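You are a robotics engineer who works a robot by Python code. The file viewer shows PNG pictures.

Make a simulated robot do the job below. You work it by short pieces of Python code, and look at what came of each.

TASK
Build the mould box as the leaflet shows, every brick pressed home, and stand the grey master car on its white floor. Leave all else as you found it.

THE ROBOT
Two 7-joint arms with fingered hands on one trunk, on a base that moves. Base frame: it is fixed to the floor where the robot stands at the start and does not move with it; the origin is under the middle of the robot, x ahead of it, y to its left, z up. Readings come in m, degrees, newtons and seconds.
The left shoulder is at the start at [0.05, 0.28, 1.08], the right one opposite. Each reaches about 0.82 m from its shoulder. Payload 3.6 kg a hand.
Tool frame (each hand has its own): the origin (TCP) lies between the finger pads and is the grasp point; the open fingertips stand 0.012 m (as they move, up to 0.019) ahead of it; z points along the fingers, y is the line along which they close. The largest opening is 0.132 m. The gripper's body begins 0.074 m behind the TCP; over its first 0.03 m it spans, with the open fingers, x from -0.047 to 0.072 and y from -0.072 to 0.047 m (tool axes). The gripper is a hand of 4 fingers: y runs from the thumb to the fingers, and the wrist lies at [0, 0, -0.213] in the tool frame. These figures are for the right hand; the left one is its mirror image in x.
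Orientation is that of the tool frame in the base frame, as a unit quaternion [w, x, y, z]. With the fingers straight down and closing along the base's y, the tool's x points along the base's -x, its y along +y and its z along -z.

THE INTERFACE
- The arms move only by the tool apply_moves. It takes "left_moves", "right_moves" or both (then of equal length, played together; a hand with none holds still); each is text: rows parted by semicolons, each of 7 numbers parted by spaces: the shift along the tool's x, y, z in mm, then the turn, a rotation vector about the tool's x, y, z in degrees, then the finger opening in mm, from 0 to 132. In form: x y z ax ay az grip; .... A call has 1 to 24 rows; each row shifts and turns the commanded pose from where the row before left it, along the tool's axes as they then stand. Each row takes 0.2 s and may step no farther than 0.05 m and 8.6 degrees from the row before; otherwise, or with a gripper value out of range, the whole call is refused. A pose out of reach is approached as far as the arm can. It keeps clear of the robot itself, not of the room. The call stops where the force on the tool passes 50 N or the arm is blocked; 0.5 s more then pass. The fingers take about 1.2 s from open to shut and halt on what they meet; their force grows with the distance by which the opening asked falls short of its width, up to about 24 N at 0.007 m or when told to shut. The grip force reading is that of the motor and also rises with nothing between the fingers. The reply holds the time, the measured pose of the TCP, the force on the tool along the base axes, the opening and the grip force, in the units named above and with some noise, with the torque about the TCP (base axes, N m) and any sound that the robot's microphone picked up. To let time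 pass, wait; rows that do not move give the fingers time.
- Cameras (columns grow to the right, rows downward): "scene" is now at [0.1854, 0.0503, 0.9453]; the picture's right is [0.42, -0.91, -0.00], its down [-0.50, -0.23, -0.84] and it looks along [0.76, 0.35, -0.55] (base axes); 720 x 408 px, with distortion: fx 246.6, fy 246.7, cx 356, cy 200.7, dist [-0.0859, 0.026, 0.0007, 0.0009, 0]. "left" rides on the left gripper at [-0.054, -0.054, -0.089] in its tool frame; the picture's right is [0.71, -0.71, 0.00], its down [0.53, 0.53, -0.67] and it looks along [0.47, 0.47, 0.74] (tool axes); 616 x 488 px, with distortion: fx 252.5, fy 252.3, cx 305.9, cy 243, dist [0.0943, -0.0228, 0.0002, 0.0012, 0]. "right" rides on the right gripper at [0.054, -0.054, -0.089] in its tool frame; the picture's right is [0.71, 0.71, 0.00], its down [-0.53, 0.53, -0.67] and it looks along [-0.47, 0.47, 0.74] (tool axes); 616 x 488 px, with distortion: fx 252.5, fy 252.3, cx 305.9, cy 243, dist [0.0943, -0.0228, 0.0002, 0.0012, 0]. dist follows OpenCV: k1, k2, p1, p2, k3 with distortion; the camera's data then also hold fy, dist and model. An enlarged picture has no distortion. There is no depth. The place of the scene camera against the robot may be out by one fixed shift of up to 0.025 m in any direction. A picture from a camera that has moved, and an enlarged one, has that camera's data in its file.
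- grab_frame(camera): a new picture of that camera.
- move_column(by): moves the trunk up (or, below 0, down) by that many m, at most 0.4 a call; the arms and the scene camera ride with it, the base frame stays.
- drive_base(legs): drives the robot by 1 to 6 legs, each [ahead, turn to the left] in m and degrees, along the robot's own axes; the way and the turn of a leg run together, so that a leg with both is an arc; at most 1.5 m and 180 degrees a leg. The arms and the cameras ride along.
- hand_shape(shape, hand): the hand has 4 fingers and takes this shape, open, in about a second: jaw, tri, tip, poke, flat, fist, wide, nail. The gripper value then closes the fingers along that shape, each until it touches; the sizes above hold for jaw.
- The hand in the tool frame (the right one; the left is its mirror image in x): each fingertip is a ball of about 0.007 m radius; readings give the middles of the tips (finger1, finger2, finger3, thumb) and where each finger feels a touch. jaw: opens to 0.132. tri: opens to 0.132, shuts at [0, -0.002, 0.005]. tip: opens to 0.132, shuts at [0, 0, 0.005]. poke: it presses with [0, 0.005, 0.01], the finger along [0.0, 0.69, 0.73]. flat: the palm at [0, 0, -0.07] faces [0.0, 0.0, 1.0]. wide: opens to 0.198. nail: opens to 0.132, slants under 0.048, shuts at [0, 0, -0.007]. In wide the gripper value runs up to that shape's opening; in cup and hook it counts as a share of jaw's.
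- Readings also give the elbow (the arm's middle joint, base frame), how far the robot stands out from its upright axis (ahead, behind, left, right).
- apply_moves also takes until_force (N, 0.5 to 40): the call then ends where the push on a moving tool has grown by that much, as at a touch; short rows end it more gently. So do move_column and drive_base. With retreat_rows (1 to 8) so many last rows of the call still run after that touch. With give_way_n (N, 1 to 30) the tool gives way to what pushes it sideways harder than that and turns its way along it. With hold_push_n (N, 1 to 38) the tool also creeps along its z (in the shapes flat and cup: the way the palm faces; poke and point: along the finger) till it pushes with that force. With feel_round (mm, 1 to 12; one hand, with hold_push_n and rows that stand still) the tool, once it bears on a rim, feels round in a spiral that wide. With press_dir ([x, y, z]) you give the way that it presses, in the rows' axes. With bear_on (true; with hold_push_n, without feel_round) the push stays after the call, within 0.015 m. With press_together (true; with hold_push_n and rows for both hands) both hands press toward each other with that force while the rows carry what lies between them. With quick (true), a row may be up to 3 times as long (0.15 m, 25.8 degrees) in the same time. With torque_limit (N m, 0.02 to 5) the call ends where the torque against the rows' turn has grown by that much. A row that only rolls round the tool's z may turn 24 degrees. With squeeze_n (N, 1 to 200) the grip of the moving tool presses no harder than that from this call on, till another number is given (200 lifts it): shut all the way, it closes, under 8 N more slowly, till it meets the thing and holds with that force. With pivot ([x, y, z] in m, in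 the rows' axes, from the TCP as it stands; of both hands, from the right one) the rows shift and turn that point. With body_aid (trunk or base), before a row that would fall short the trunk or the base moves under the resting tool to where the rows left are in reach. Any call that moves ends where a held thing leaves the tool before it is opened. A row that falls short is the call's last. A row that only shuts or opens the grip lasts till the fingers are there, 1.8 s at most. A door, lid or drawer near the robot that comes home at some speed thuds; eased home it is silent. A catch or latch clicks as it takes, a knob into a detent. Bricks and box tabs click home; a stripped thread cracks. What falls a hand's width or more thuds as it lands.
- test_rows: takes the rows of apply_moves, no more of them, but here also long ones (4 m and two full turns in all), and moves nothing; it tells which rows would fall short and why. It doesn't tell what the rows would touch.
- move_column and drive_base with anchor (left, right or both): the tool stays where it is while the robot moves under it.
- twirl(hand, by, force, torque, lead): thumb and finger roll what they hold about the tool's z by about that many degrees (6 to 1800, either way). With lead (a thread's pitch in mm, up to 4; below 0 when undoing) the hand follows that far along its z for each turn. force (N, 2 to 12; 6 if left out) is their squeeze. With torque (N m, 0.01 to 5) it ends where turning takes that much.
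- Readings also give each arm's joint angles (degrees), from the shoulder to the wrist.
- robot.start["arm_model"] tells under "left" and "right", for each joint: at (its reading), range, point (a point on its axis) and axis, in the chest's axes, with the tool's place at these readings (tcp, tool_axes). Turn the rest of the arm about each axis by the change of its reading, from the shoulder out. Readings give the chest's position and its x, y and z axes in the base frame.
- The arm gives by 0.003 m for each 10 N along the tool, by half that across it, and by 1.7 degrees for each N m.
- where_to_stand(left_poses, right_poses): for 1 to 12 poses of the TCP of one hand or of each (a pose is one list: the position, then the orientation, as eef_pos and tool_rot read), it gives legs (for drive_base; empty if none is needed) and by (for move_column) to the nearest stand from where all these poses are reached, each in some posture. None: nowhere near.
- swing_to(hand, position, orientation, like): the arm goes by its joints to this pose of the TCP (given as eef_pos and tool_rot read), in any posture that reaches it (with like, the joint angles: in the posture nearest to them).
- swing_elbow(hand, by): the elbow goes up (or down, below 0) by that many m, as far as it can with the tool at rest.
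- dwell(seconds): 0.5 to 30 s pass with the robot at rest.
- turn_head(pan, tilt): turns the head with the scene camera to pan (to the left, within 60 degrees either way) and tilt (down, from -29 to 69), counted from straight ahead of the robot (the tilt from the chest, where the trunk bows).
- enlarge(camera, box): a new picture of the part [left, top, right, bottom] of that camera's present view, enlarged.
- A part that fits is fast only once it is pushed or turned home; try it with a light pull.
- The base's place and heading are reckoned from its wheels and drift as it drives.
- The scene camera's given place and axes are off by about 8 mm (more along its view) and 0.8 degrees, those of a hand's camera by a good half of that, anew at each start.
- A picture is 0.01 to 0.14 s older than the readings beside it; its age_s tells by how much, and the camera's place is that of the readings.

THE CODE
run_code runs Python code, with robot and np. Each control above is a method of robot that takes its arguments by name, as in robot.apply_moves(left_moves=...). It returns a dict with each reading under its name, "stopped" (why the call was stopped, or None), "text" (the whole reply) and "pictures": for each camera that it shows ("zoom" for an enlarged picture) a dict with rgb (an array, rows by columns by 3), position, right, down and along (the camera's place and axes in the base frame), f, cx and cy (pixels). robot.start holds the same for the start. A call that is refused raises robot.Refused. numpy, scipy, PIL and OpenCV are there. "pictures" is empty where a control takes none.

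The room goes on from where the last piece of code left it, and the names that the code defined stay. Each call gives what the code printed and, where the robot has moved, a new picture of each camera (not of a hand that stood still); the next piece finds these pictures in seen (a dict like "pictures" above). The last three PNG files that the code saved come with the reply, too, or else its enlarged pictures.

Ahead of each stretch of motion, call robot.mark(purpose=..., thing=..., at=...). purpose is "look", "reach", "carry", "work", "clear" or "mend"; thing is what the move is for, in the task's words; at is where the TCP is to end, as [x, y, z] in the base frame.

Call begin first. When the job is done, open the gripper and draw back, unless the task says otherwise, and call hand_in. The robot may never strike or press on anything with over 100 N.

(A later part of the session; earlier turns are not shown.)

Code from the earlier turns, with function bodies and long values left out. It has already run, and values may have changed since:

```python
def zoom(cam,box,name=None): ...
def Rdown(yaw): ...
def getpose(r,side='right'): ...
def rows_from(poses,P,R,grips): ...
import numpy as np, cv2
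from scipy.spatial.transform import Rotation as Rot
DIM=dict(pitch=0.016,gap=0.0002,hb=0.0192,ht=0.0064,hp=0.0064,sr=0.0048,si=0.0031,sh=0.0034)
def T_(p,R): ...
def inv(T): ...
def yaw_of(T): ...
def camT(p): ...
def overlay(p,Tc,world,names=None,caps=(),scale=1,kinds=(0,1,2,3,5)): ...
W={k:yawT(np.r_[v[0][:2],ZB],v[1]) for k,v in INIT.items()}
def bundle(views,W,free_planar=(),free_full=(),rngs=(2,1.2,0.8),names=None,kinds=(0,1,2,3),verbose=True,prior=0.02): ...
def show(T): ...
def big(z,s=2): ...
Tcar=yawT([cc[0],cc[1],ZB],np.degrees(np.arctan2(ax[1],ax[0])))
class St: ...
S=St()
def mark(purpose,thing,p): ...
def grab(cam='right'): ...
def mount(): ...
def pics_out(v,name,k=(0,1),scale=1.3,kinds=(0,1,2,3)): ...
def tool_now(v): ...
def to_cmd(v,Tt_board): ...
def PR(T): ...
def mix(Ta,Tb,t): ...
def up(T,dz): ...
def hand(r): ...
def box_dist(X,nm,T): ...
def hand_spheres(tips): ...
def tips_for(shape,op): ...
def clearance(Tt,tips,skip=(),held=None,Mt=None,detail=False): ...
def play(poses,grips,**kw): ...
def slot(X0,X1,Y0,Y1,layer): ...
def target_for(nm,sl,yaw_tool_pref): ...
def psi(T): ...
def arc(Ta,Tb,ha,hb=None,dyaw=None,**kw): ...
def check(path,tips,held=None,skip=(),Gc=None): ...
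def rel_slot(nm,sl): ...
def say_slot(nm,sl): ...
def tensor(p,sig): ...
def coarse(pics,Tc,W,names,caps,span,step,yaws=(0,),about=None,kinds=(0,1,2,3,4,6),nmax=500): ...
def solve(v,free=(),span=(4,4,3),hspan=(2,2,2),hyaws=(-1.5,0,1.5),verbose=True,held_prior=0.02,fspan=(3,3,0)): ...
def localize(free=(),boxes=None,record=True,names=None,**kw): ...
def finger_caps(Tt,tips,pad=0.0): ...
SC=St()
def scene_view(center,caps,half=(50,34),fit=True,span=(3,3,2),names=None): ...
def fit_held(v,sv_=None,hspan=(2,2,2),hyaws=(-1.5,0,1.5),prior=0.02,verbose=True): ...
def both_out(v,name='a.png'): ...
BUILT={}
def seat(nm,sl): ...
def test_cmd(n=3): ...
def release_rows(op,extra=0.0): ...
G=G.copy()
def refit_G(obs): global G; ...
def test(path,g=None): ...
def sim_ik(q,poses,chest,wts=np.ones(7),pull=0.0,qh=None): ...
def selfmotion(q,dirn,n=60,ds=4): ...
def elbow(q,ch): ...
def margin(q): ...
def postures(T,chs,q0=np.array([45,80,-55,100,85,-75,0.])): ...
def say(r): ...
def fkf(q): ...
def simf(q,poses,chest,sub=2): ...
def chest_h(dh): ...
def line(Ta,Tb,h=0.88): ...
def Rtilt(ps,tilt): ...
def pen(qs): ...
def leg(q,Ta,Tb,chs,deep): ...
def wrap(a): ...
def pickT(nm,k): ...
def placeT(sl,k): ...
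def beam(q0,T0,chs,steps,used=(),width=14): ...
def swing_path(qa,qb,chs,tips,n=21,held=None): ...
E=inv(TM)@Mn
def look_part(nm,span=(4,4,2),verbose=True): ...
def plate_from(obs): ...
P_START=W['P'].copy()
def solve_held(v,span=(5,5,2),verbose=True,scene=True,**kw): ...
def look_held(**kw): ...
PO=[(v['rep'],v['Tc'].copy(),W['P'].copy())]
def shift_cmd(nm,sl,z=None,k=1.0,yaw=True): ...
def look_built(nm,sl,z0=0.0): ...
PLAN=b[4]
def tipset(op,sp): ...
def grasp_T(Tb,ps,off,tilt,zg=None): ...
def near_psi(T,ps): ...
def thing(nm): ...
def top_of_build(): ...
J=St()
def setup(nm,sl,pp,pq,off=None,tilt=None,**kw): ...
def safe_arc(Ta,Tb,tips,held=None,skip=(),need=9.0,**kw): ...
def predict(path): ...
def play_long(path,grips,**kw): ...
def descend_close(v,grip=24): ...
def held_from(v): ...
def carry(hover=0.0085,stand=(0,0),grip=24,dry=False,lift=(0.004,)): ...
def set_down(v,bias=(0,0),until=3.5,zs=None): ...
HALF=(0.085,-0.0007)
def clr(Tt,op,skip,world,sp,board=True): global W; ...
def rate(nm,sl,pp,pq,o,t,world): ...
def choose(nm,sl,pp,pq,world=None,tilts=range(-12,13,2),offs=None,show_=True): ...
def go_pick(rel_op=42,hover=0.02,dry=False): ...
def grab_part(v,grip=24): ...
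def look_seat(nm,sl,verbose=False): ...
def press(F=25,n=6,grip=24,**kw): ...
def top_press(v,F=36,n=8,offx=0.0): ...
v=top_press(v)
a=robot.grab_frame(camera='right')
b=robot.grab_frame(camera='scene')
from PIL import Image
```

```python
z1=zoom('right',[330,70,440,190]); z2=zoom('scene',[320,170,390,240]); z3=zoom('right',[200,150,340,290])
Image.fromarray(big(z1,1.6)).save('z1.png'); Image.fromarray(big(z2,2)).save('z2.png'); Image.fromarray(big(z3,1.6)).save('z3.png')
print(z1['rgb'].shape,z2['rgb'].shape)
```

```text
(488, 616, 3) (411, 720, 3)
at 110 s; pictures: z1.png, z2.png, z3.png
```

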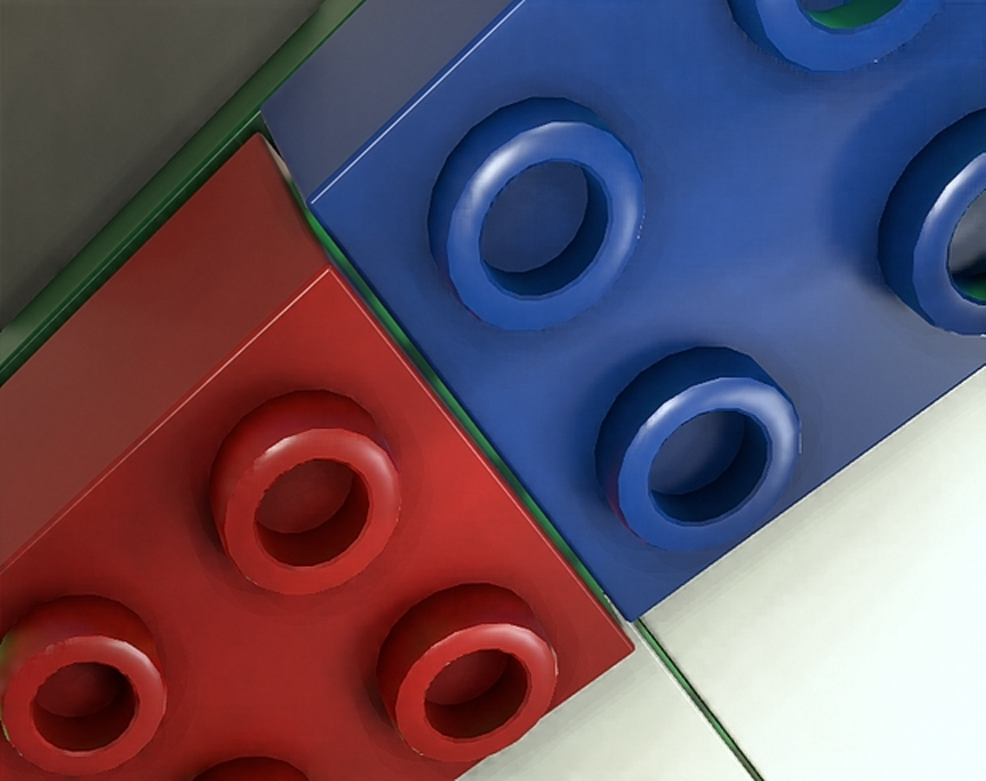

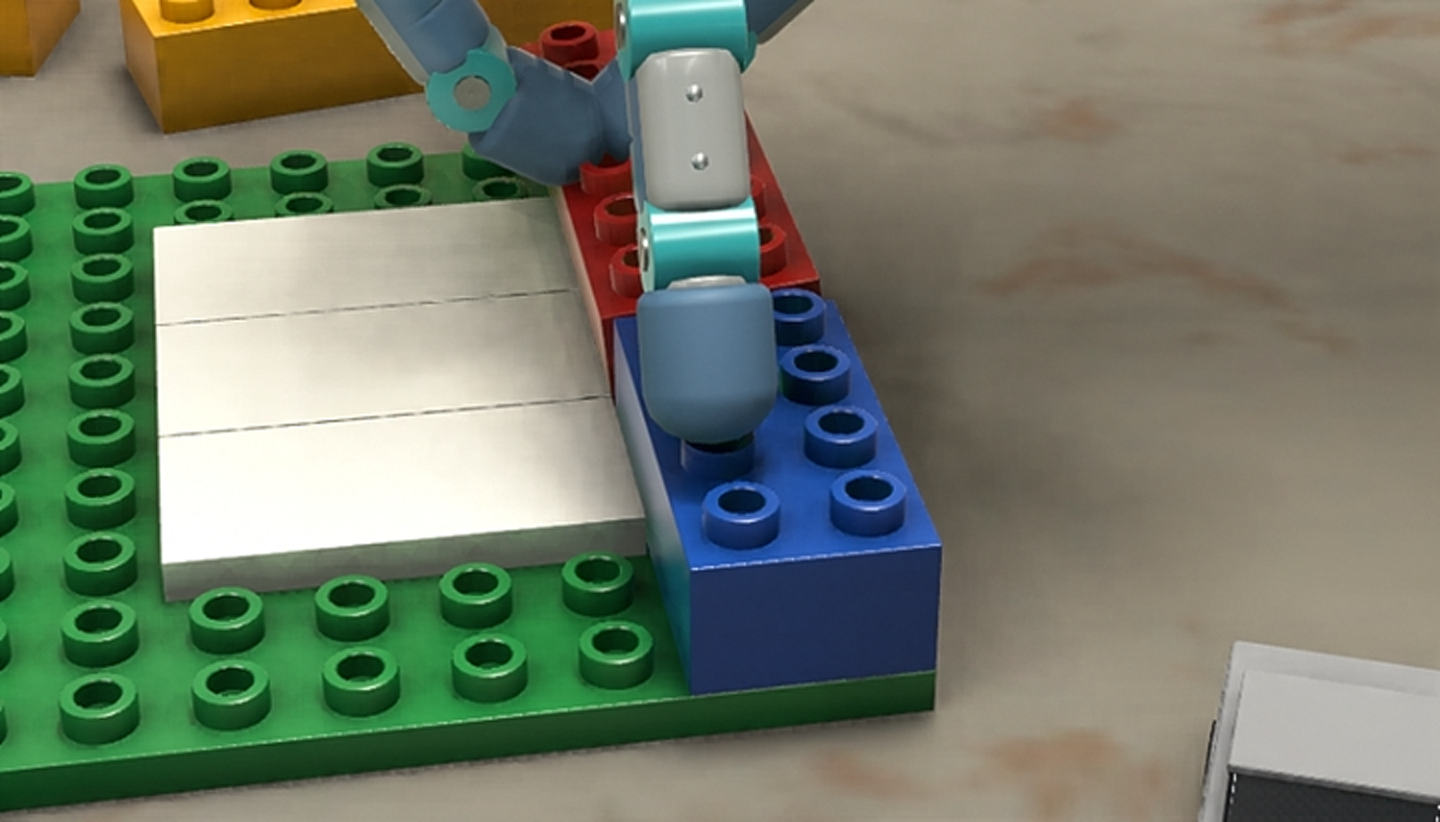

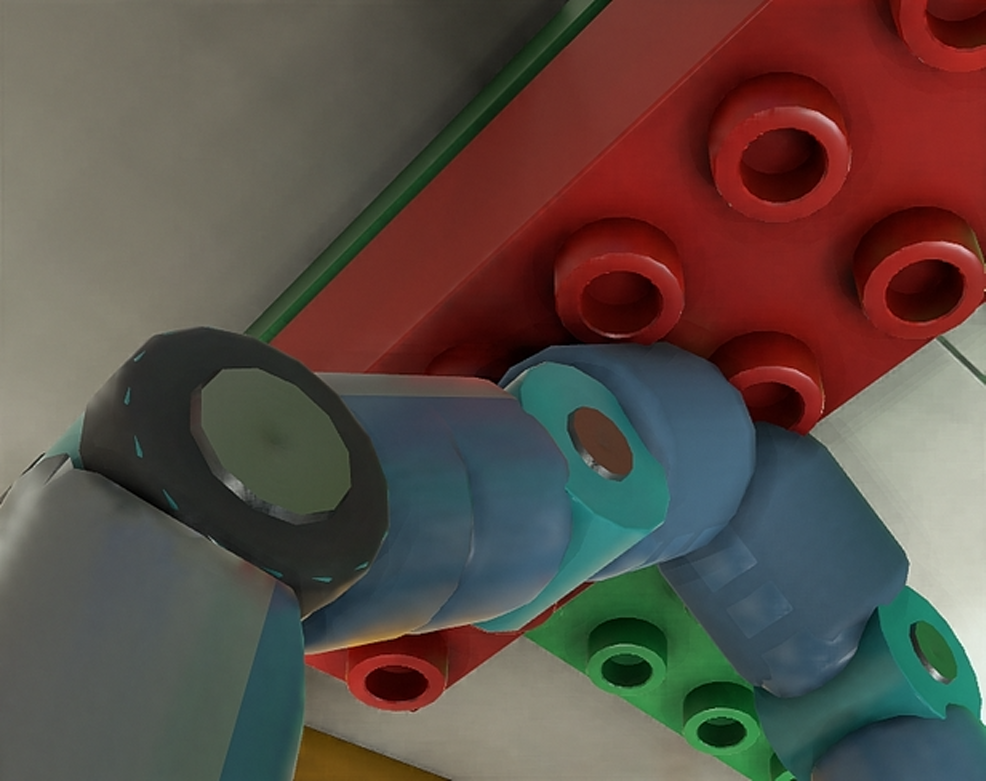

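```python
P_old=W['P'].copy()
rep,Tc_,P0=PO[-1]
Tn=Tc_@inv(mount())
print('tool in slot frame',np.round((inv(W['P']@J.sl)@Tn)[:3,3]*1e3,1))
plate_from(PO[-1:]); print('plate moved',show(inv(P_old)@W['P']))
W[J.nm]=up(W['P']@J.sl,0.0015)
P,R=getpose(S.r); print('tool by readings in slot frame',np.round((inv(G@W['P']@J.sl)@T_(P,R))[:3,3]*1e3,1))
print(J.pq, np.round(test_cmd(),4), np.round(S.cmd[:3,3],4))
def tipz(op):
    r=op/2+7; return (-74+np.sqrt(85.6**2-(r-40)**2))*1e-3
print([ (o,round(tipz(o)*1e3,1)) for o in (0,24,42,50,66,132)])
```

```text
tool in slot frame [ 0.3  9.5 27.3]
plate moved ([1.2, -4.1, 0.0], [0.0, 0.0, -0.64])
tool by readings in slot frame [ 0.2 10.2 28.2]
126.9837808561848 [0.6214 0.3532 0.8311] [0.6216 0.3529 0.8469]
[(0, np.float64(5.0)), (24, np.float64(9.0)), (42, np.float64(10.8)), (50, np.float64(11.2)), (66, np.float64(11.6)), (132, np.float64(5.0))]
at 110 s; pictures: scene
```

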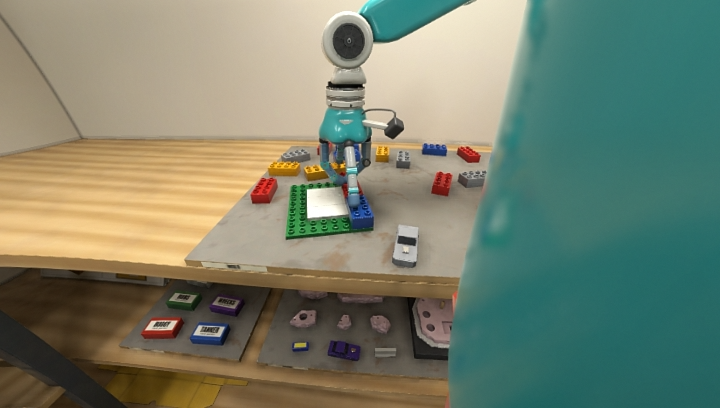

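```python
for rep,Tc_,P0 in PO[-14:]:
    T=inv(G)@rep@E@inv(Tc_)@P0; print(np.round(T[:3,3]*1e3,1),'yaw %.2f'%yaw_of(T),'tilt',np.round(np.degrees(T[:2,2]),2))
# scene camera: camera from the loose bricks, then the plate
loose=[k for k in W if k!='P' and k not in BUILT and k!=J.nm]
full=grab('scene'); Tc=SC.D@camT(full)
pics=[zoom('scene',[240,135,360,215]),zoom('scene',[360,130,490,210]),zoom('scene',[275,170,390,245])]
caps=finger_caps(Tn,S.r['right_fingertips']); caps=[(a,b,r+0.003) for a,b,r in caps]
vv=dict(pics=pics,Tc=Tc,caps=caps,names=loose)
W2={k:T.copy() for k,T in W.items()}
D,s=coarse(pics,Tc,W2,loose,caps,(8,8,4),1.0); vv['Tc']=inv(D)@Tc
bundle([vv],W2,rngs=(1.5,0.8,.5),kinds=(0,1,2,3,4,6),verbose=True,prior=0.3)
Tl=vv['Tc'].copy()
near=['P']+list(BUILT)
v2=dict(pics=pics[2:],Tc=Tl.copy(),caps=caps,names=near)
D,s=coarse(pics[2:],Tl,W2,near,caps,(8,8,0),0.8,yaws=(-1,0,1),about=W2['P'][:3,3]); print('plate shift',show(inv(W2['P'])@D@W2['P']))
for k in near: W2[k]=D@W2[k]
print('plate by scene',np.round(W2['P'][:3,3]*1e3,1),yaw_of(W2['P']),' old map',np.round(P_old[:3,3]*1e3,1),yaw_of(P_old),' by arm now',np.round(W['P'][:3,3]*1e3,1), 'start',np.round(P_START[:3,3]*1e3,1))
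Image.fromarray(np.hstack([overlay(pics[i],Tl,W2,caps=caps,scale=1.1,kinds=(0,1,2,3)) for i in (0,2)])).save('a.png')
```

```text
[578.3 383.1 815.7] yaw 37.17 tilt [0.   0.16]
[577.2 382.7 816.1] yaw 37.14 tilt [-0.04  0.14]
[582.6 380.1 816.8] yaw 36.86 tilt [-0.12  0.05]
[583.1 381.1 816.1] yaw 36.84 tilt [-0.12  0.1 ]
[582.9 379.6 815.8] yaw 36.94 tilt [-0.04  0.04]
[582.5 379.6 815.8] yaw 37.03 tilt [-0.06  0.03]
[583.2 378.8 816.1] yaw 36.93 tilt [0.   0.19]
[584.5 379.5 816.4] yaw 37.41 tilt [-0.06  0.17]
[583.6 377.1 816.5] yaw 37.39 tilt [0.08 0.28]
[584.4 378.  815.5] yaw 37.39 tilt [0.   0.29]
[584.4 378.  815.5] yaw 37.39 tilt [0.01 0.29]
[583.3 378.5 816. ] yaw 37.40 tilt [-0.03  0.23]
[586.3 376.6 816.1] yaw 36.35 tilt [0.02 0.1 ]
fit px: {'R4a': (0.23, 434), 'Y4a': (0.36, 357), 'Y6': (0.23, 200), 'G4a': (0.32, 283), 'R4b': (0.29, 15), 'Y4b': (0.3, 267), 'G4b': (0.31, 265), 'R4c': (0.55, 281), 'G6': (0.5, 265), 'B4d': (0.43, 307), 'R4d': (0.36, 308)}
plate shift ([-0.6, 0.5, 0.0], [0.0, 0.0, 0.0])
plate by scene [585.5 376.6 816. ] 36.34676604640666  old map [582.9 379.2 816. ] 36.983780856184794  by arm now [586.3 376.6 816. ] start [573.2 377.9 816. ]
at 110 s; pictures: a.png
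```

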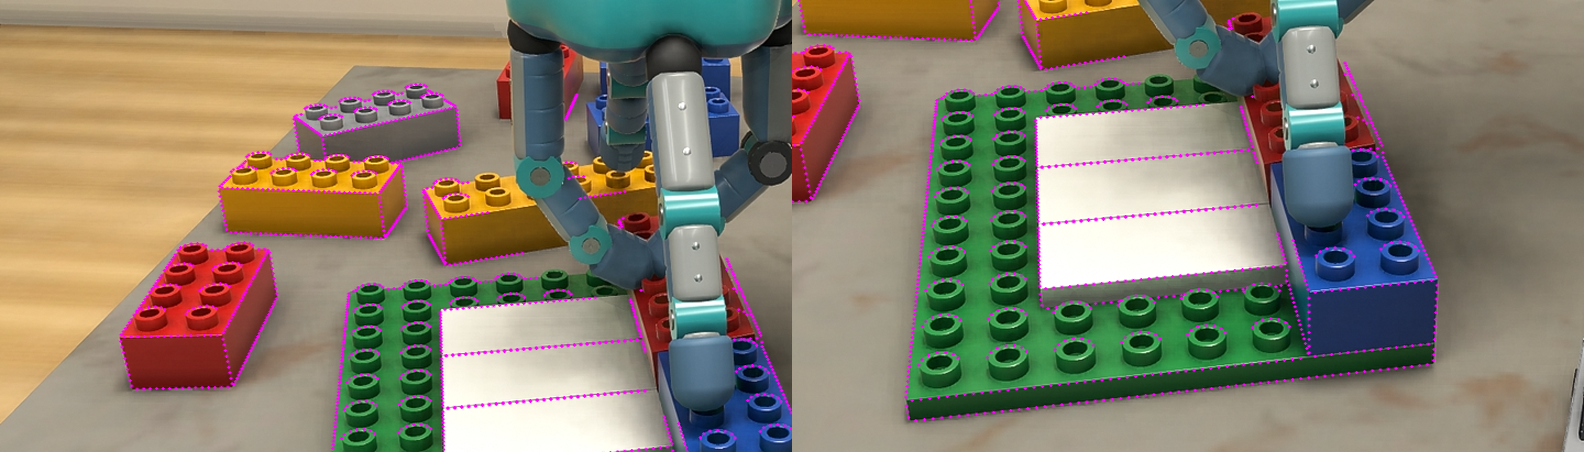

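```python
def release_rows(op,extra=0.0):
    """ease the push off with the tool staying where it is, then open while starting to rise"""
    S.cmd[:3,3]=test_cmd(); T=S.cmd.copy(); P=np.array(S.r['right_eef_pos']); F=abs(S.r['right_wrist_force'][2])
    k=min(1,F/15); T[:2,3]+=k*(P[:2]-T[:2,3]); T[2,3]=P[2]
    return [PR(up(T,-0.001)),PR(up(T,0.0)),PR(up(T,0.002))],[S.grip,op,op],up(T,0.002)
DRIFT=np.array([-0.077,0.145,0])*1e-3   # m per N of downward push, base frame
def end_pose(sl,psi,z,dy=0.0):
    Tq=W['P']@sl
    return T_(Tq[:3,3]+Tq[:3,1]*dy+[0,0,z+DIM['hb']+DIM['sh']+0.0182],Rdown(psi))
psi_e=J.pq-90-0.64
Tb=G@end_pose(J.sl,psi_e,0.0033+0.002,dy=-0.001)
p0,g0,Ts=release_rows(3)
path=[p0[1],PR(up(Ts,0.006))]; gr=[3,3]
for k,kx,dz,g in ((0.0,0.2,-0.004,26),(0.2,0.5,0.002,50),(0.45,0.8,0.003,50),(0.7,0.95,0.003,50),(0.9,1,0.002,50),(1,1,0,50)):
    T=mix(Ts,Tb,k); T[:2,3]=Ts[:2,3]+(Tb[:2,3]-Ts[:2,3])*kx; T[2,3]=Tb[2,3]+dz; path.append(PR(T)); gr.append(g)
print(rows_from(path,*PR(S.cmd),gr)); print(predict(path))
print([clearance(inv(G)@T_(*p),[[.092,0,-.005],[0,.032,.0112],[-.092,0,-.005],[0,-.032,.0112]]) for p in path[3:]])
mark('mend',thing(J.nm),Tb[:3,3])
try:
    r=play(path,gr); hand(r)
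except robot.Refused as e: print('refused',e)
```

```text
-1.01 5.36 -15.76 0.000 0.000 0.000 3.0; 0.00 0.00 -8.00 0.000 0.000 0.000 3.0; 0.07 -2.24 -6.47 0.000 0.000 0.000 26.0; 0.11 -3.36 -6.00 0.000 0.000 18.128 50.0; -0.94 -3.23 -1.00 0.000 0.000 22.660 50.0; -1.05 -1.31 0.00 0.000 0.000 22.660 50.0; -0.49 -0.27 1.00 0.000 0.000 18.128 50.0; 0.00 0.00 2.00 0.000 0.000 9.064 50.0
([55, 95, -75, 120, 86, -64, 87], 'least margin 24 (j4)', 'err 0.0')
[(11.4, 'R6a', 3), (10.6, 'R6a', 3), (7.1, 'R6a', 1), (6.2, 'R6a', 3), (5.3, 'R6a', 1)]
refused row 4 steps farther than a row can; nothing moved
at 110 s; pictures: scene
```

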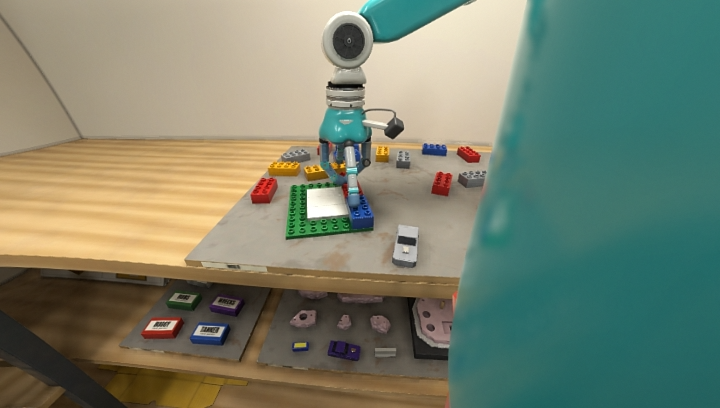

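```python
def roll_path(Ts,Tb,op0,op=50):
    """from Ts (fingers free) up, round by a quarter turn and down to the hover Tb"""
    ang=np.degrees(Rot.from_matrix(Ts[:3,:3].T@Tb[:3,:3]).magnitude()); path=[]; gr=[]
    def at(a,kx,dz):
        T=mix(Ts,Tb,a/ang); T[:2,3]=Ts[:2,3]+(Tb[:2,3]-Ts[:2,3])*kx; T[2,3]=Tb[2,3]+dz; return T
    T1=at(2,0.45,-0.004); T2=at(10,1,0.003); path+=[PR(T1),PR(T2)]; gr+=[(op0+op)/2,op]
    rv=Rot.from_matrix(T2[:3,:3].T@Tb[:3,:3]).as_rotvec(degrees=True)[2]; mid=rv-np.sign(rv)*11
    for k in (0.31,0.655,1.0):
        T=T2.copy(); T[:3,:3]=T2[:3,:3]@Rot.from_euler('z',mid*k,degrees=True).as_matrix(); path.append(PR(T)); gr.append(op)
    path+=[PR(at(ang-3,1,0.0015)),PR(Tb)]; gr+=[op,op]
    return path,gr
p1,g1=roll_path(up(Ts,0.006),Tb,3)
path=[p0[1],PR(up(Ts,0.006))]+p1; gr=[3,3]+g1
print(rows_from(path,*PR(S.cmd),gr))
mark('mend',thing(J.nm),Tb[:3,3])
try:
    r=play(path,gr); hand(r)
    v=look_seat(J.nm,J.sl); both_out(v)
    print('tool in slot frame',np.round((inv(W['P']@J.sl)@tool_now(v))[:3,3]*1e3,1))
except robot.Refused as e: print('refused',e)
```

```text
-1.01 5.36 -15.76 0.000 0.000 0.000 3.0; 0.00 0.00 -8.00 0.000 0.000 0.000 3.0; 0.17 -5.04 -6.47 0.000 0.000 2.000 26.5; -0.01 -6.16 -7.00 0.000 0.000 8.000 50.0; 0.00 0.00 0.00 0.000 0.000 21.588 50.0; 0.00 0.00 0.00 0.000 0.000 24.026 50.0; 0.00 0.00 0.00 0.000 0.000 24.026 50.0; 0.00 0.00 1.50 0.000 0.000 8.000 50.0; 0.00 0.00 1.50 0.000 0.000 3.000 50.0
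t 112.4 pos [0.6251, 0.3497, 0.8664] off [-0.4  0.8  1. ] F [-0.1, 0.1, -0.6] Tq [-0.01, -0.01, -0.01] open 0.0508 grip 0.1 q [53, 95, -72, 121, 86, -65, 88] | []
t 112.4 open 0.0508 grip 0.1 tips [[95.6, -0.7, -8.8], [-0.2, 31.8, 5.4], [-94.6, -0.1, -8.7], [0.3, -31.0, 5.3]] touch None
R6a vs slot: mm [ 0.21  0.2  -0.03] yaw -0.37 tilt [-0.23 -0.34]
tool in slot frame [-1.  -1.2 46.7]
at 112 s; pictures: scene, right, a.png
```

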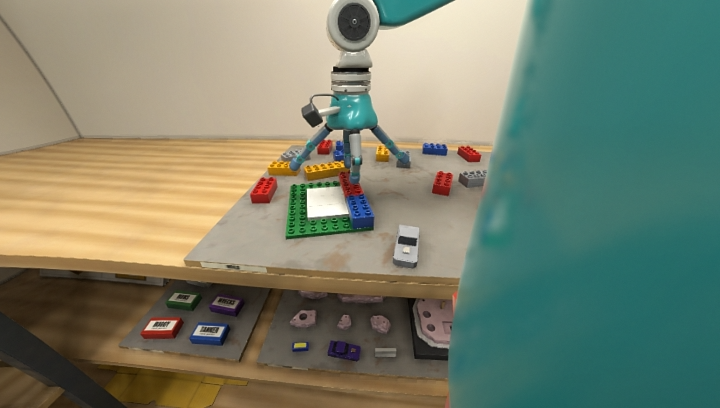

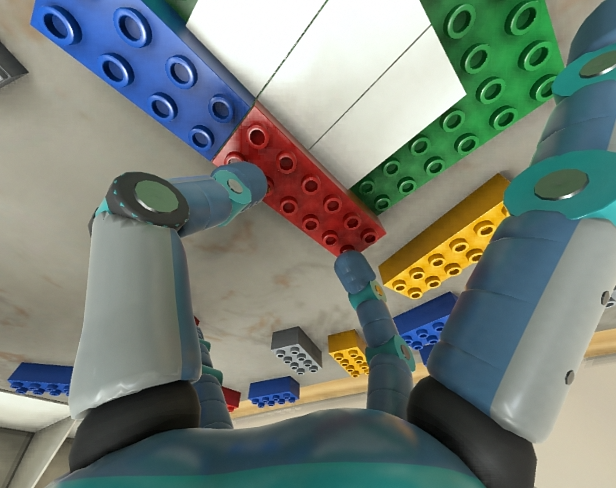

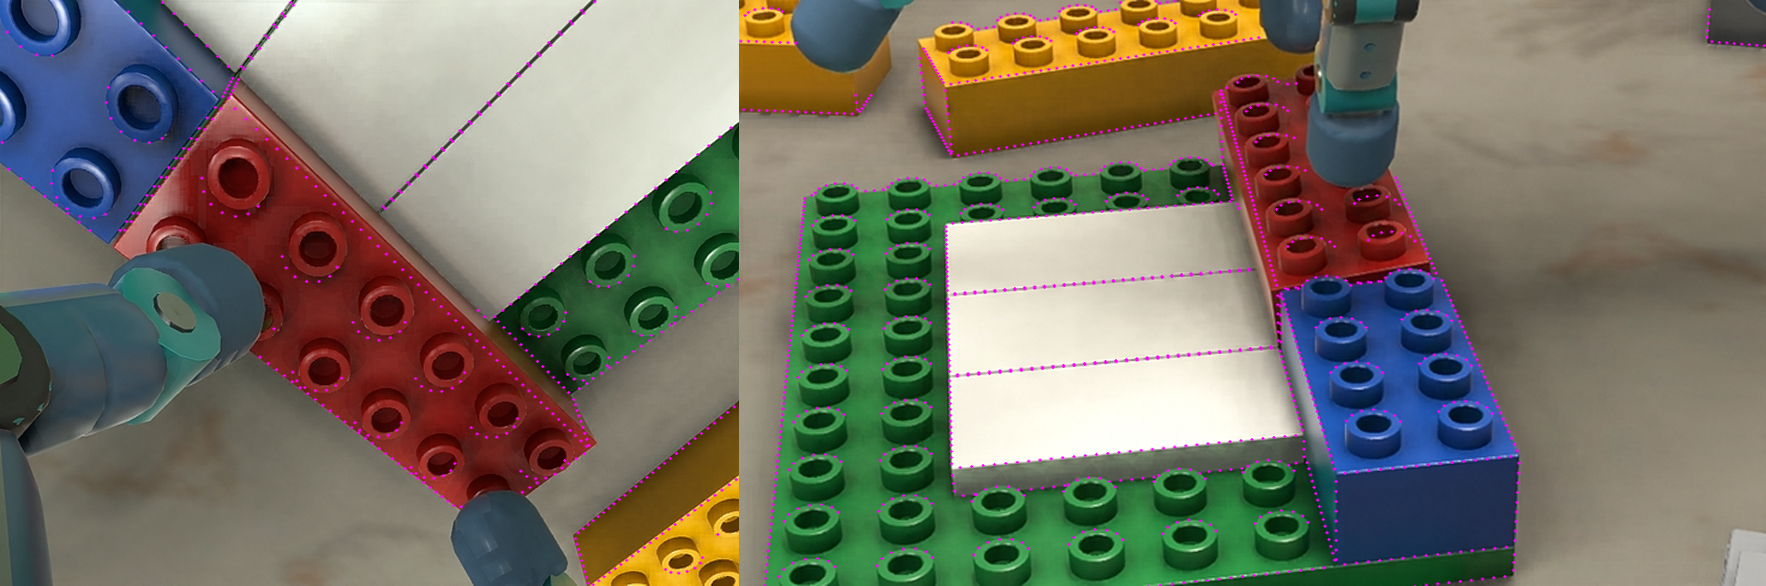

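```python
def push_dir(F,free=0.007):
    d=-DRIFT*F+np.array([0,0,-(0.00046*F+free)]); d/=np.linalg.norm(d)
    return [round(float(x),4) for x in S.cmd[:3,:3].T@d]
def end_pose(sl,psi,z,dy=0.0):
    Tq=W['P']@sl
    return T_(Tq[:3,3]+Tq[:3,1]*dy+[0,0,z+DIM['hb']+DIM['sh']+0.0124],Rdown(psi))
Tt=to_cmd(v,end_pose(J.sl,psi_e,0.0027,dy=0.0)); print(np.round((Tt[:3,3]-S.cmd[:3,3])*1e3,1),push_dir(38))
mark('work',thing(J.nm),Tt[:3,3]-[0,0,.006])
r=play([PR(mix(S.cmd,Tt,0.7)),PR(Tt)],50); hand(r)
r=play([PR(S.cmd)]*9,50,hold_push_n=38,press_dir=push_dir(38)); hand(r); J.click='click' in r['text']
v=look_seat(J.nm,J.sl); both_out(v)
print('tool in slot frame',np.round((inv(W['P']@J.sl)@tool_now(v))[:3,3]*1e3,1))
```

```text
[ 0.   1.6 -8.4] [-0.2436, -0.0403, 0.969]
t 113.2 pos [0.624, 0.3502, 0.8585] off [-1.5 -0.3  1.5] F [0.2, 0.1, -0.1] Tq [-0.04, 0.01, -0.02] open 0.0508 grip 0.0 q [51, 94, -73, 119, 85, -64, 88] | []
t 113.2 open 0.0508 grip 0.0 tips [[95.6, -0.7, -8.8], [-0.2, 31.8, 5.4], [-94.6, -0.1, -8.7], [0.3, -31.0, 5.3]] touch None
t 115.5 pos [0.6272, 0.349, 0.8479] off [ 1.7 -1.5 -9.1] F [0.4, 1.7, 37.5] Tq [-0.2, 0.09, -0.08] open 0.0547 grip 14.4 q [50, 93, -73, 118, 84, -62, 88] | ['right_mean force: [-0.01, 0.4, 27.26]', 'right_touch: [-, [-0.0029, 0.0267, 0.0086], -, [-0.0022, -0.0281, 0.0083]]', 'heard: click']
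t 115.5 open 0.0547 grip 14.4 tips [[87.2, -0.2, -2.5], [-0.3, 28.5, 1.8], [-83.8, -0.1, -0.6], [0.0, -28.3, 1.7]] touch [None, [-0.0029, 0.0267, 0.0086], None, [-0.0022, -0.0281, 0.0083]]
R6a vs slot: mm [-0.01 -0.01  0.02] yaw -0.03 tilt [ 0.01 -0.  ]
tool in slot frame [ 0.8 -2.1 27.9]
at 115 s; pictures: scene, right, a.png
```

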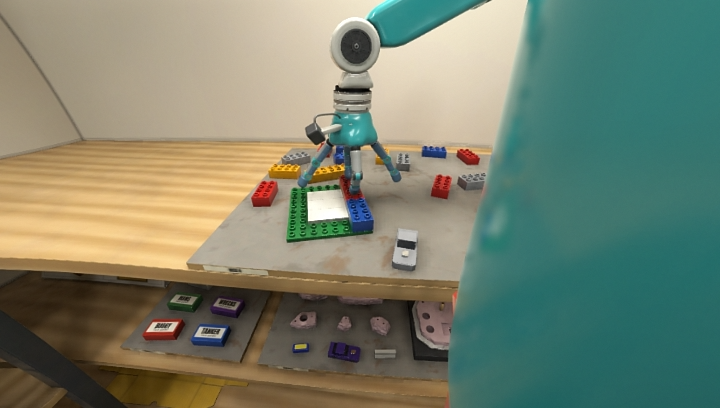

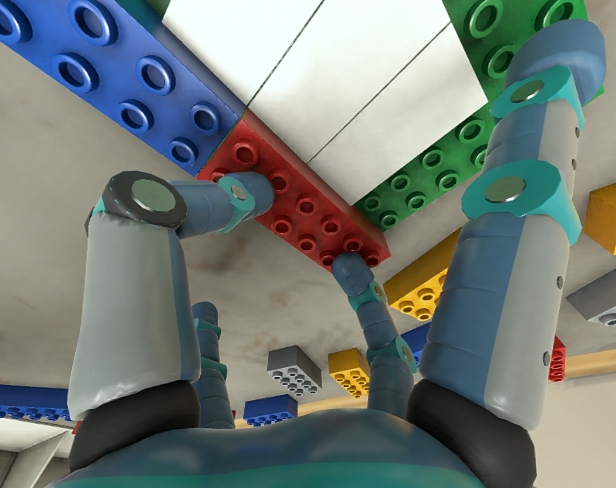

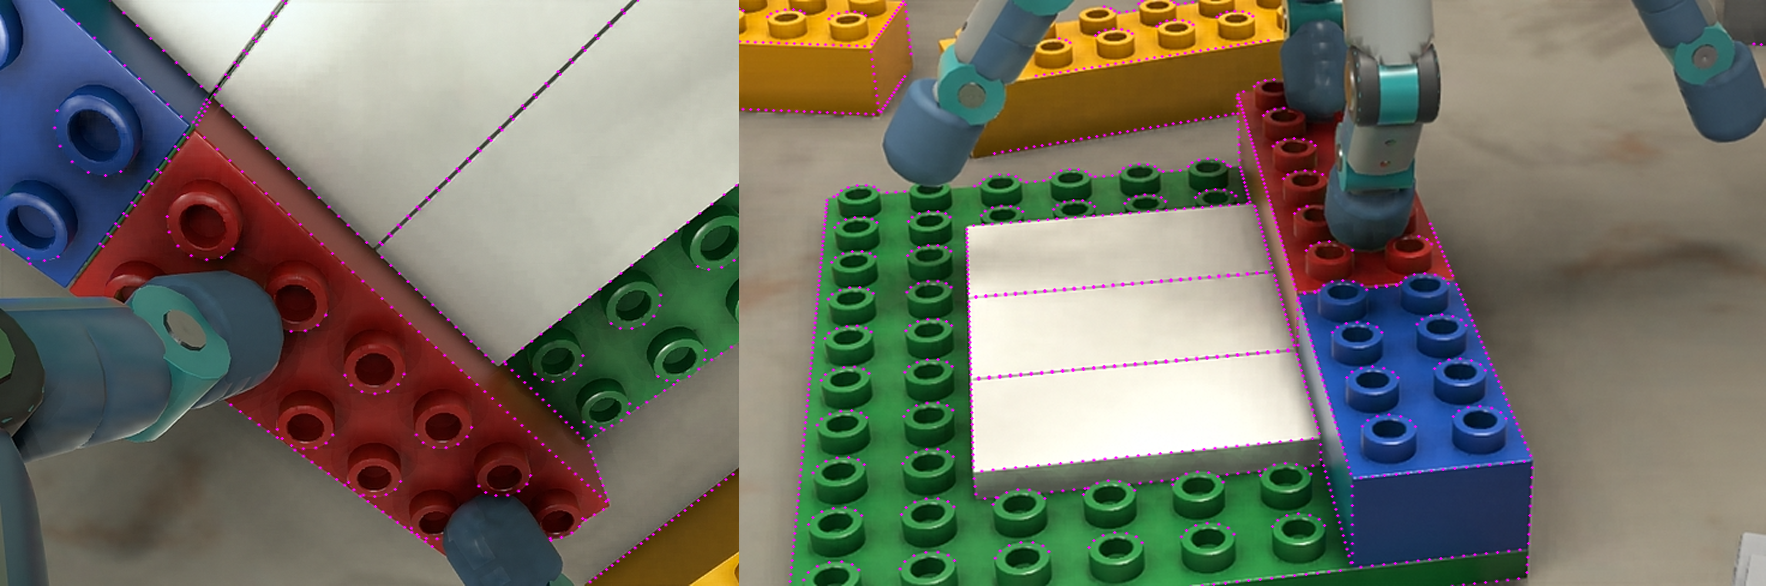

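```python
seat(J.nm,J.sl); plate_from(PO[-2:])
def leave(rel_op=42):
    """rows that ease off and rise clear of the part just pressed"""
    top=S.grip>45 or S.grip<10
    p0,g0,Ts=release_rows(rel_op)
    if top: return [p0[1],PR(up(Ts,0.004)),PR(up(Ts,0.010))],[S.grip]*3,up(Ts,0.010)
    return p0+[PR(up(Ts,0.005))],g0+[rel_op],up(Ts,0.005)
def go_pick(rel_op=42,hover=0.02,dry=False):
    Tg=G@grasp_T(W[J.nm],J.pp,J.off,J.tilt); Th=up(Tg,hover)
    p0,g0,Ts=leave(rel_op)
    path,h,c=safe_arc(Ts,Th,tipset(J.op,HALF),a0=0.011,a1=0.008)
    pr=predict(p0+path+[PR(Tg)]); print('arc h %.3f clear %.1f rows %d'%(h,c,len(path)),pr)
    if dry: return
    t=test((p0+path+[PR(Tg)])[-24:],J.op)
    if not t.startswith('every'): print(t); return None
    mark('reach',thing(J.nm),Tg[:3,3])
    r=play_long(p0+path,g0+[J.op]*len(path))
    if r['stopped']: return None
    return look_part(J.nm)
print(PLAN)
setup('R4c',(0,2,2,6,0),94,38)
print(J.off,J.tilt,J.pp,J.pq)
for o in (-8,-4,0,4,8): print(o,rate('R4c',(0,2,2,6,0),J.pp,J.pq,o,J.tilt,W))
go_pick(dry=True)
```

```text
[('B4a', 68, 128, [43, 104, -79, 134, 73, -53, 65], [50, 90, -76, 132, 73, -65, 16], 11, 11), ('R6a', 153, 128, [42, 108, -90, 88, 119, -45, -91], [53, 91, -76, 117, 83, -62, -2], 20, 16), ('R4c', 94, 38, [41, 116, -89, 121, 91, -38, 6], [56, 82, -74, 105, 85, -67, 85], 7, 12), ('B4c', 41, 38, [54, 79, -73, 69, 98, -68, 45], [55, 81, -76, 130, 73, -70, 112], 7, 15), ('R4a', 120, 128, [64, 64, -76, 90, 85, -72, 5], [61, 74, -76, 103, 84, -70, 0], 13, 3), ('B6a', 137, 128, 'swing', [62, 74, -79, 118, 78, -70, 17], 0, 0), ('Y4a', 22, 38, [64, 64, -76, 69, 92, -72, 81], [57, 89, -77, 110, 88, -65, 83], 12, 6), ('Y6', 49, 128, [57, 81, -77, 90, 92, -65, 58], [55, 93, -77, 125, 82, -64, 5], 4, 10), ('G4a', -116, -142,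 [65, 56, -74, 42, 95, -75, -161], [56, 89, -77, 135, 75, -68, -70], 27, 23), ('G4b', 106, 38, [47, 100, -83, 87, 107, -53, -28], [63, 79, -78, 103, 88, -69, 86], 13, 13), ('G6', 39, 128, [45, 122, -105, 112, 108, -30, 31], [63, 76, -77, 114, 83, -71, 10], 15, 24), ('Y4b', 110, -142, [50, 89, -79, 72, 107, -61, -34], [61, 77, -77, 127, 77, -73, -67], 8, 16), ('B6b', 154, 128, [55, 127, -127, 102, 131, -27, -118], [39, 92, -55, 132, 81, -72, 10], 36, 44), ('R4d', 122, 128, [28, 105, -85, 68, 139, -48, -85], [43, 92, -58, 115, 87, -71, -6], 37, 24), ('B4b', 32, 38, [58, 60, -60, 23, 91, -78, 26], [49, 83, -59, 107, 86, -76, 84], 64, 23), ('R4b', -67, 38, [59, 58, -60, 33, 83, -73, 138], [48, 82, -61, 132, 78, -78, 110], 39, 30), ('B4d', 15, 128, [31, 96, -72, 59, 122, -59, 34], [54, 74, -62, 123, 79, -82, 19], 28, 37), ('R6b', 25, 128, [42, 116, -119, 81, 158, -36, -11], [54, 75, -62, 108, 83, -80, 3], 78, 44)]
R4c (0, 2, 2, 6, 0) 93 396 off 0 tilt 0 score 14.5 {'pick': (10.5, 'board', 0), 'down': (4.7, 'R6a', 2), 'home': (0.9, 'T4b', 3), 'off': (2.9, 'T4b', 3)}
0.0 0 92.62165842189421 396.40809641456036
-8 (13.94, {'pick': (9.5, 'G6', 3), 'down': (6.3, 'T4b', 3), 'home': (0.9, 'T4b', 3), 'off': (2.9, 'T4b', 3)})
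-4 (14.22, {'pick': (10.5, 'board', 0), 'down': (6.3, 'T4b', 3), 'home': (0.9, 'T4b', 3), 'off': (2.9, 'T4b', 3)})
0 (14.5, {'pick': (10.5, 'board', 0), 'down': (4.7, 'R6a', 2), 'home': (0.9, 'T4b', 3), 'off': (2.9, 'T4b', 3)})
4 (7.32, {'pick': (10.5, 'board', 0), 'down': (0.8, 'R6a', 2), 'home': (-0.7, 'R6a', 2), 'off': (-0.1, 'R6a', 2)})
8 (-12.160000000000002, {'pick': (10.5, 'board', 0), 'down': (-3.1, 'R6a', 2), 'home': (-4.3, 'R6a', 2), 'off': (-4.0, 'R6a', 2)})
arc h 0.872 clear 14.8 rows 9 ([37, 116, -86, 120, 92, -38, 5], 'least margin 20 (j4)', 'err 0.3')
at 115 s; pictures: scene
```

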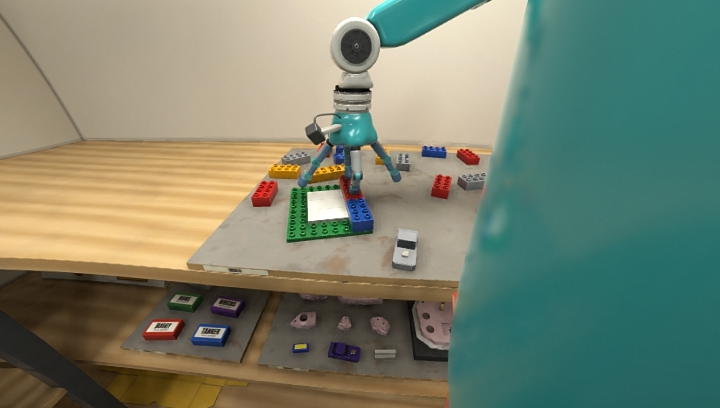

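```python
J.off=-0.003
v=go_pick()
pics_out(v,'a.png',k=(0,))
```

```text
arc h 0.872 clear 14.8 rows 9 ([37, 116, -86, 120, 92, -38, 4], 'least margin 20 (j4)', 'err 0.3')
t 118.4 pos [0.7378, 0.2048, 0.8648] off [-2.4  1.3 10. ] F [-5.5, 1.1, 19.4] Tq [-0.26, -0.03, -0.14] open 0.0446 grip 8.8 q [37, 121, -83, 123, 96, -40, 3] | ['right_touch: [-, [0.0001, 0.0308, 0.0134], -, [-0.003, -0.0206, 0.0078]]']
fit px: {'R4c': (1.06, 128)}
R4c seen off by [-2.9  2.7  2. ] yaw -1.57 in tool ([4.4, 1.32, 49.95], 'yaw -178.50', 'zaxis deg', [-0.24, -0.11])
at 118 s; pictures: scene, right, a.png
```

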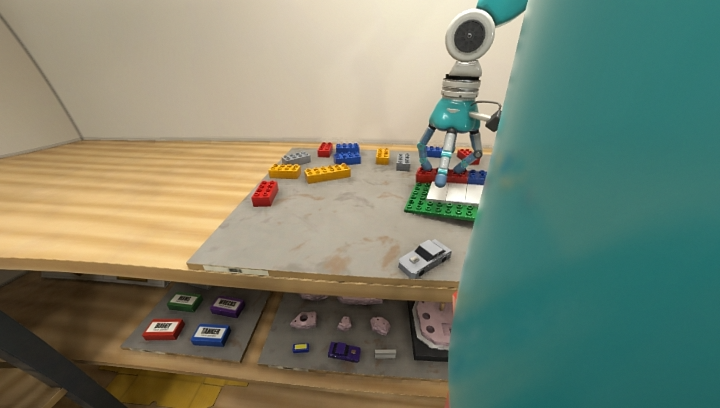

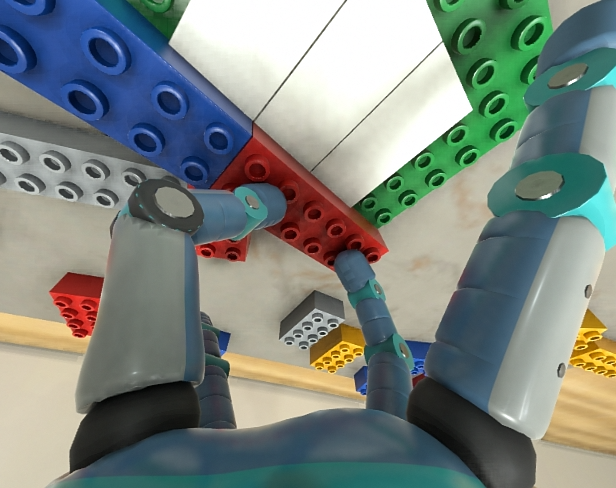

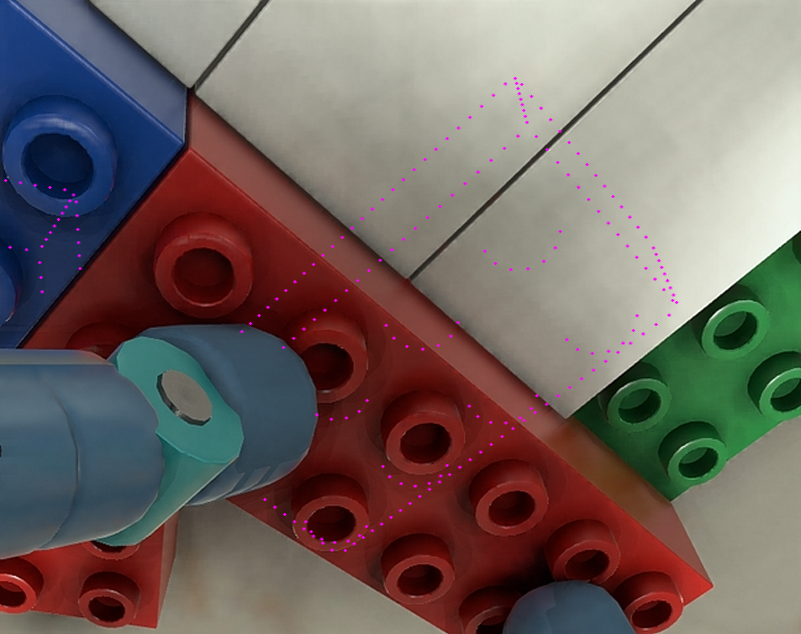

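```python
print(S.r['text'])
z1=zoom('scene',[380,130,500,240]); z2=zoom('scene',[380,220,480,290]); 
Image.fromarray(np.vstack([big(z1,2),big(z2,2)])).save('z1.png')
a=grab('right'); Image.fromarray(a['rgb']).resize((1232,976),Image.LANCZOS).save('r.png')
l=grab('left'); Image.fromarray(l['rgb']).save('l.png')
for k in W: print(k,np.round((G@W[k])[:3,3]*1e3,1),round(yaw_of(G@W[k]),1))
print('car',np.round((G@Tcar)[:3,3]*1e3,1),round(yaw_of(G@Tcar),1))
```

```text
time: 118.4
left_eef_pos: [-0.19, 0.4602, 1.053]
left_tool_rot: [0.0, -0.681, 0.732, -0.001]
left_wrist_force: [-1.3, 0.5, 0.4]
left_wrist_torque: [-0.01, -0.01, 0.03]
left_opening: 0.132
left_grip_force: 0.0
left_shape: jaw
left_fingertips: [[-0.073, 0.0009, 0.0043], [-0.0005, 0.0725, 0.0051], [0.0734, 0.0003, 0.0047], [0.0003, -0.0733, 0.005]]
left_joint angles: [54.1, 79.9, -30.6, 113.5, -82.4, 107.3, -43.5]
left_elbow: [-0.3816, 0.2647, 1.1783]
right_eef_pos: [0.7378, 0.2048, 0.8648]
right_tool_rot: [0.003, -0.03, 1.0, -0.001]
right_wrist_force: [-5.5, 1.1, 19.4]
right_wrist_torque: [-0.26, -0.03, -0.14]
right_opening: 0.0446
right_grip_force: 8.8
right_shape: tip
right_fingertips: [[0.0915, -0.0002, -0.0055], [0.0001, 0.0316, 0.0061], [-0.0898, -0.0004, -0.0037], [0.0, -0.021, 0.0005]]
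right_touch: [-, [0.0001, 0.0308, 0.0134], -, [-0.003, -0.0206, 0.0078]]
right_joint angles: [37.3, 121.0, -82.6, 122.9, 95.6, -40.4, 2.8]
right_elbow: [0.7284, 0.0129, 1.2934]
right joints allow a turn about the tool's z of: [170.0, -170.0]
trunk travel left (down, up): [-0.438, 0.237]
robot x, y, heading: [0.1634, 0.039, 86.0]
stands out: [0.473, 0.26, 0.632, 0.66]
chest position: [0.1625, 0.0447, 1.1609]
chest axes: [[0.0722, 0.9971, -0.0243], [-0.9974, 0.0722, -0.0019], [-0.0001, 0.0244, 0.9997]]
head pan, tilt: [-59.9, 29.9]
R4a [553.1 494.3 812.3] 29.9
Y4a [648.8 529.8 812.3] -67.6
Y6 [683.9 439.2 812.3] -40.8
G4a [720.3 555.9 812.3] -26.2
R4b [816.4 531.3 812.3] 23.5
B4b [850.8 481.6 812.3] -57.7
B4c [782.3 444.8 812.3] -49.1
Y4b [841.1 372.  812.3] 19.6
G4b [827.3 312.3 812.3] 16.3
B4a [563.1 301.9 818.7] 37.4
P [572.  369.2 812.3] 37.4
R4c [737.2 203.3 812.3] 2.1
G6 [803.6 131.1 812.3] -50.7
R6a [626.6 350.5 818.7] 37.4
B4d [941.6 260.4 812.3] -74.5
R4d [949.4 171.9 812.3] 31.6
R6b [925.8  47.5 812.3] -64.6
B6b [850.5  28.6 812.3] -116.5
B6a [715.2 -85.2 812.3] -132.8
T4b [597.5 388.6 818.7] 127.4
T4c [546.6 349.7 818.7] 127.4
T4a [572.  369.2 818.7] 127.4
car [531.8 215.7 812.3] -167.3
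at 118 s; pictures: z1.png, r.png, l.png
```

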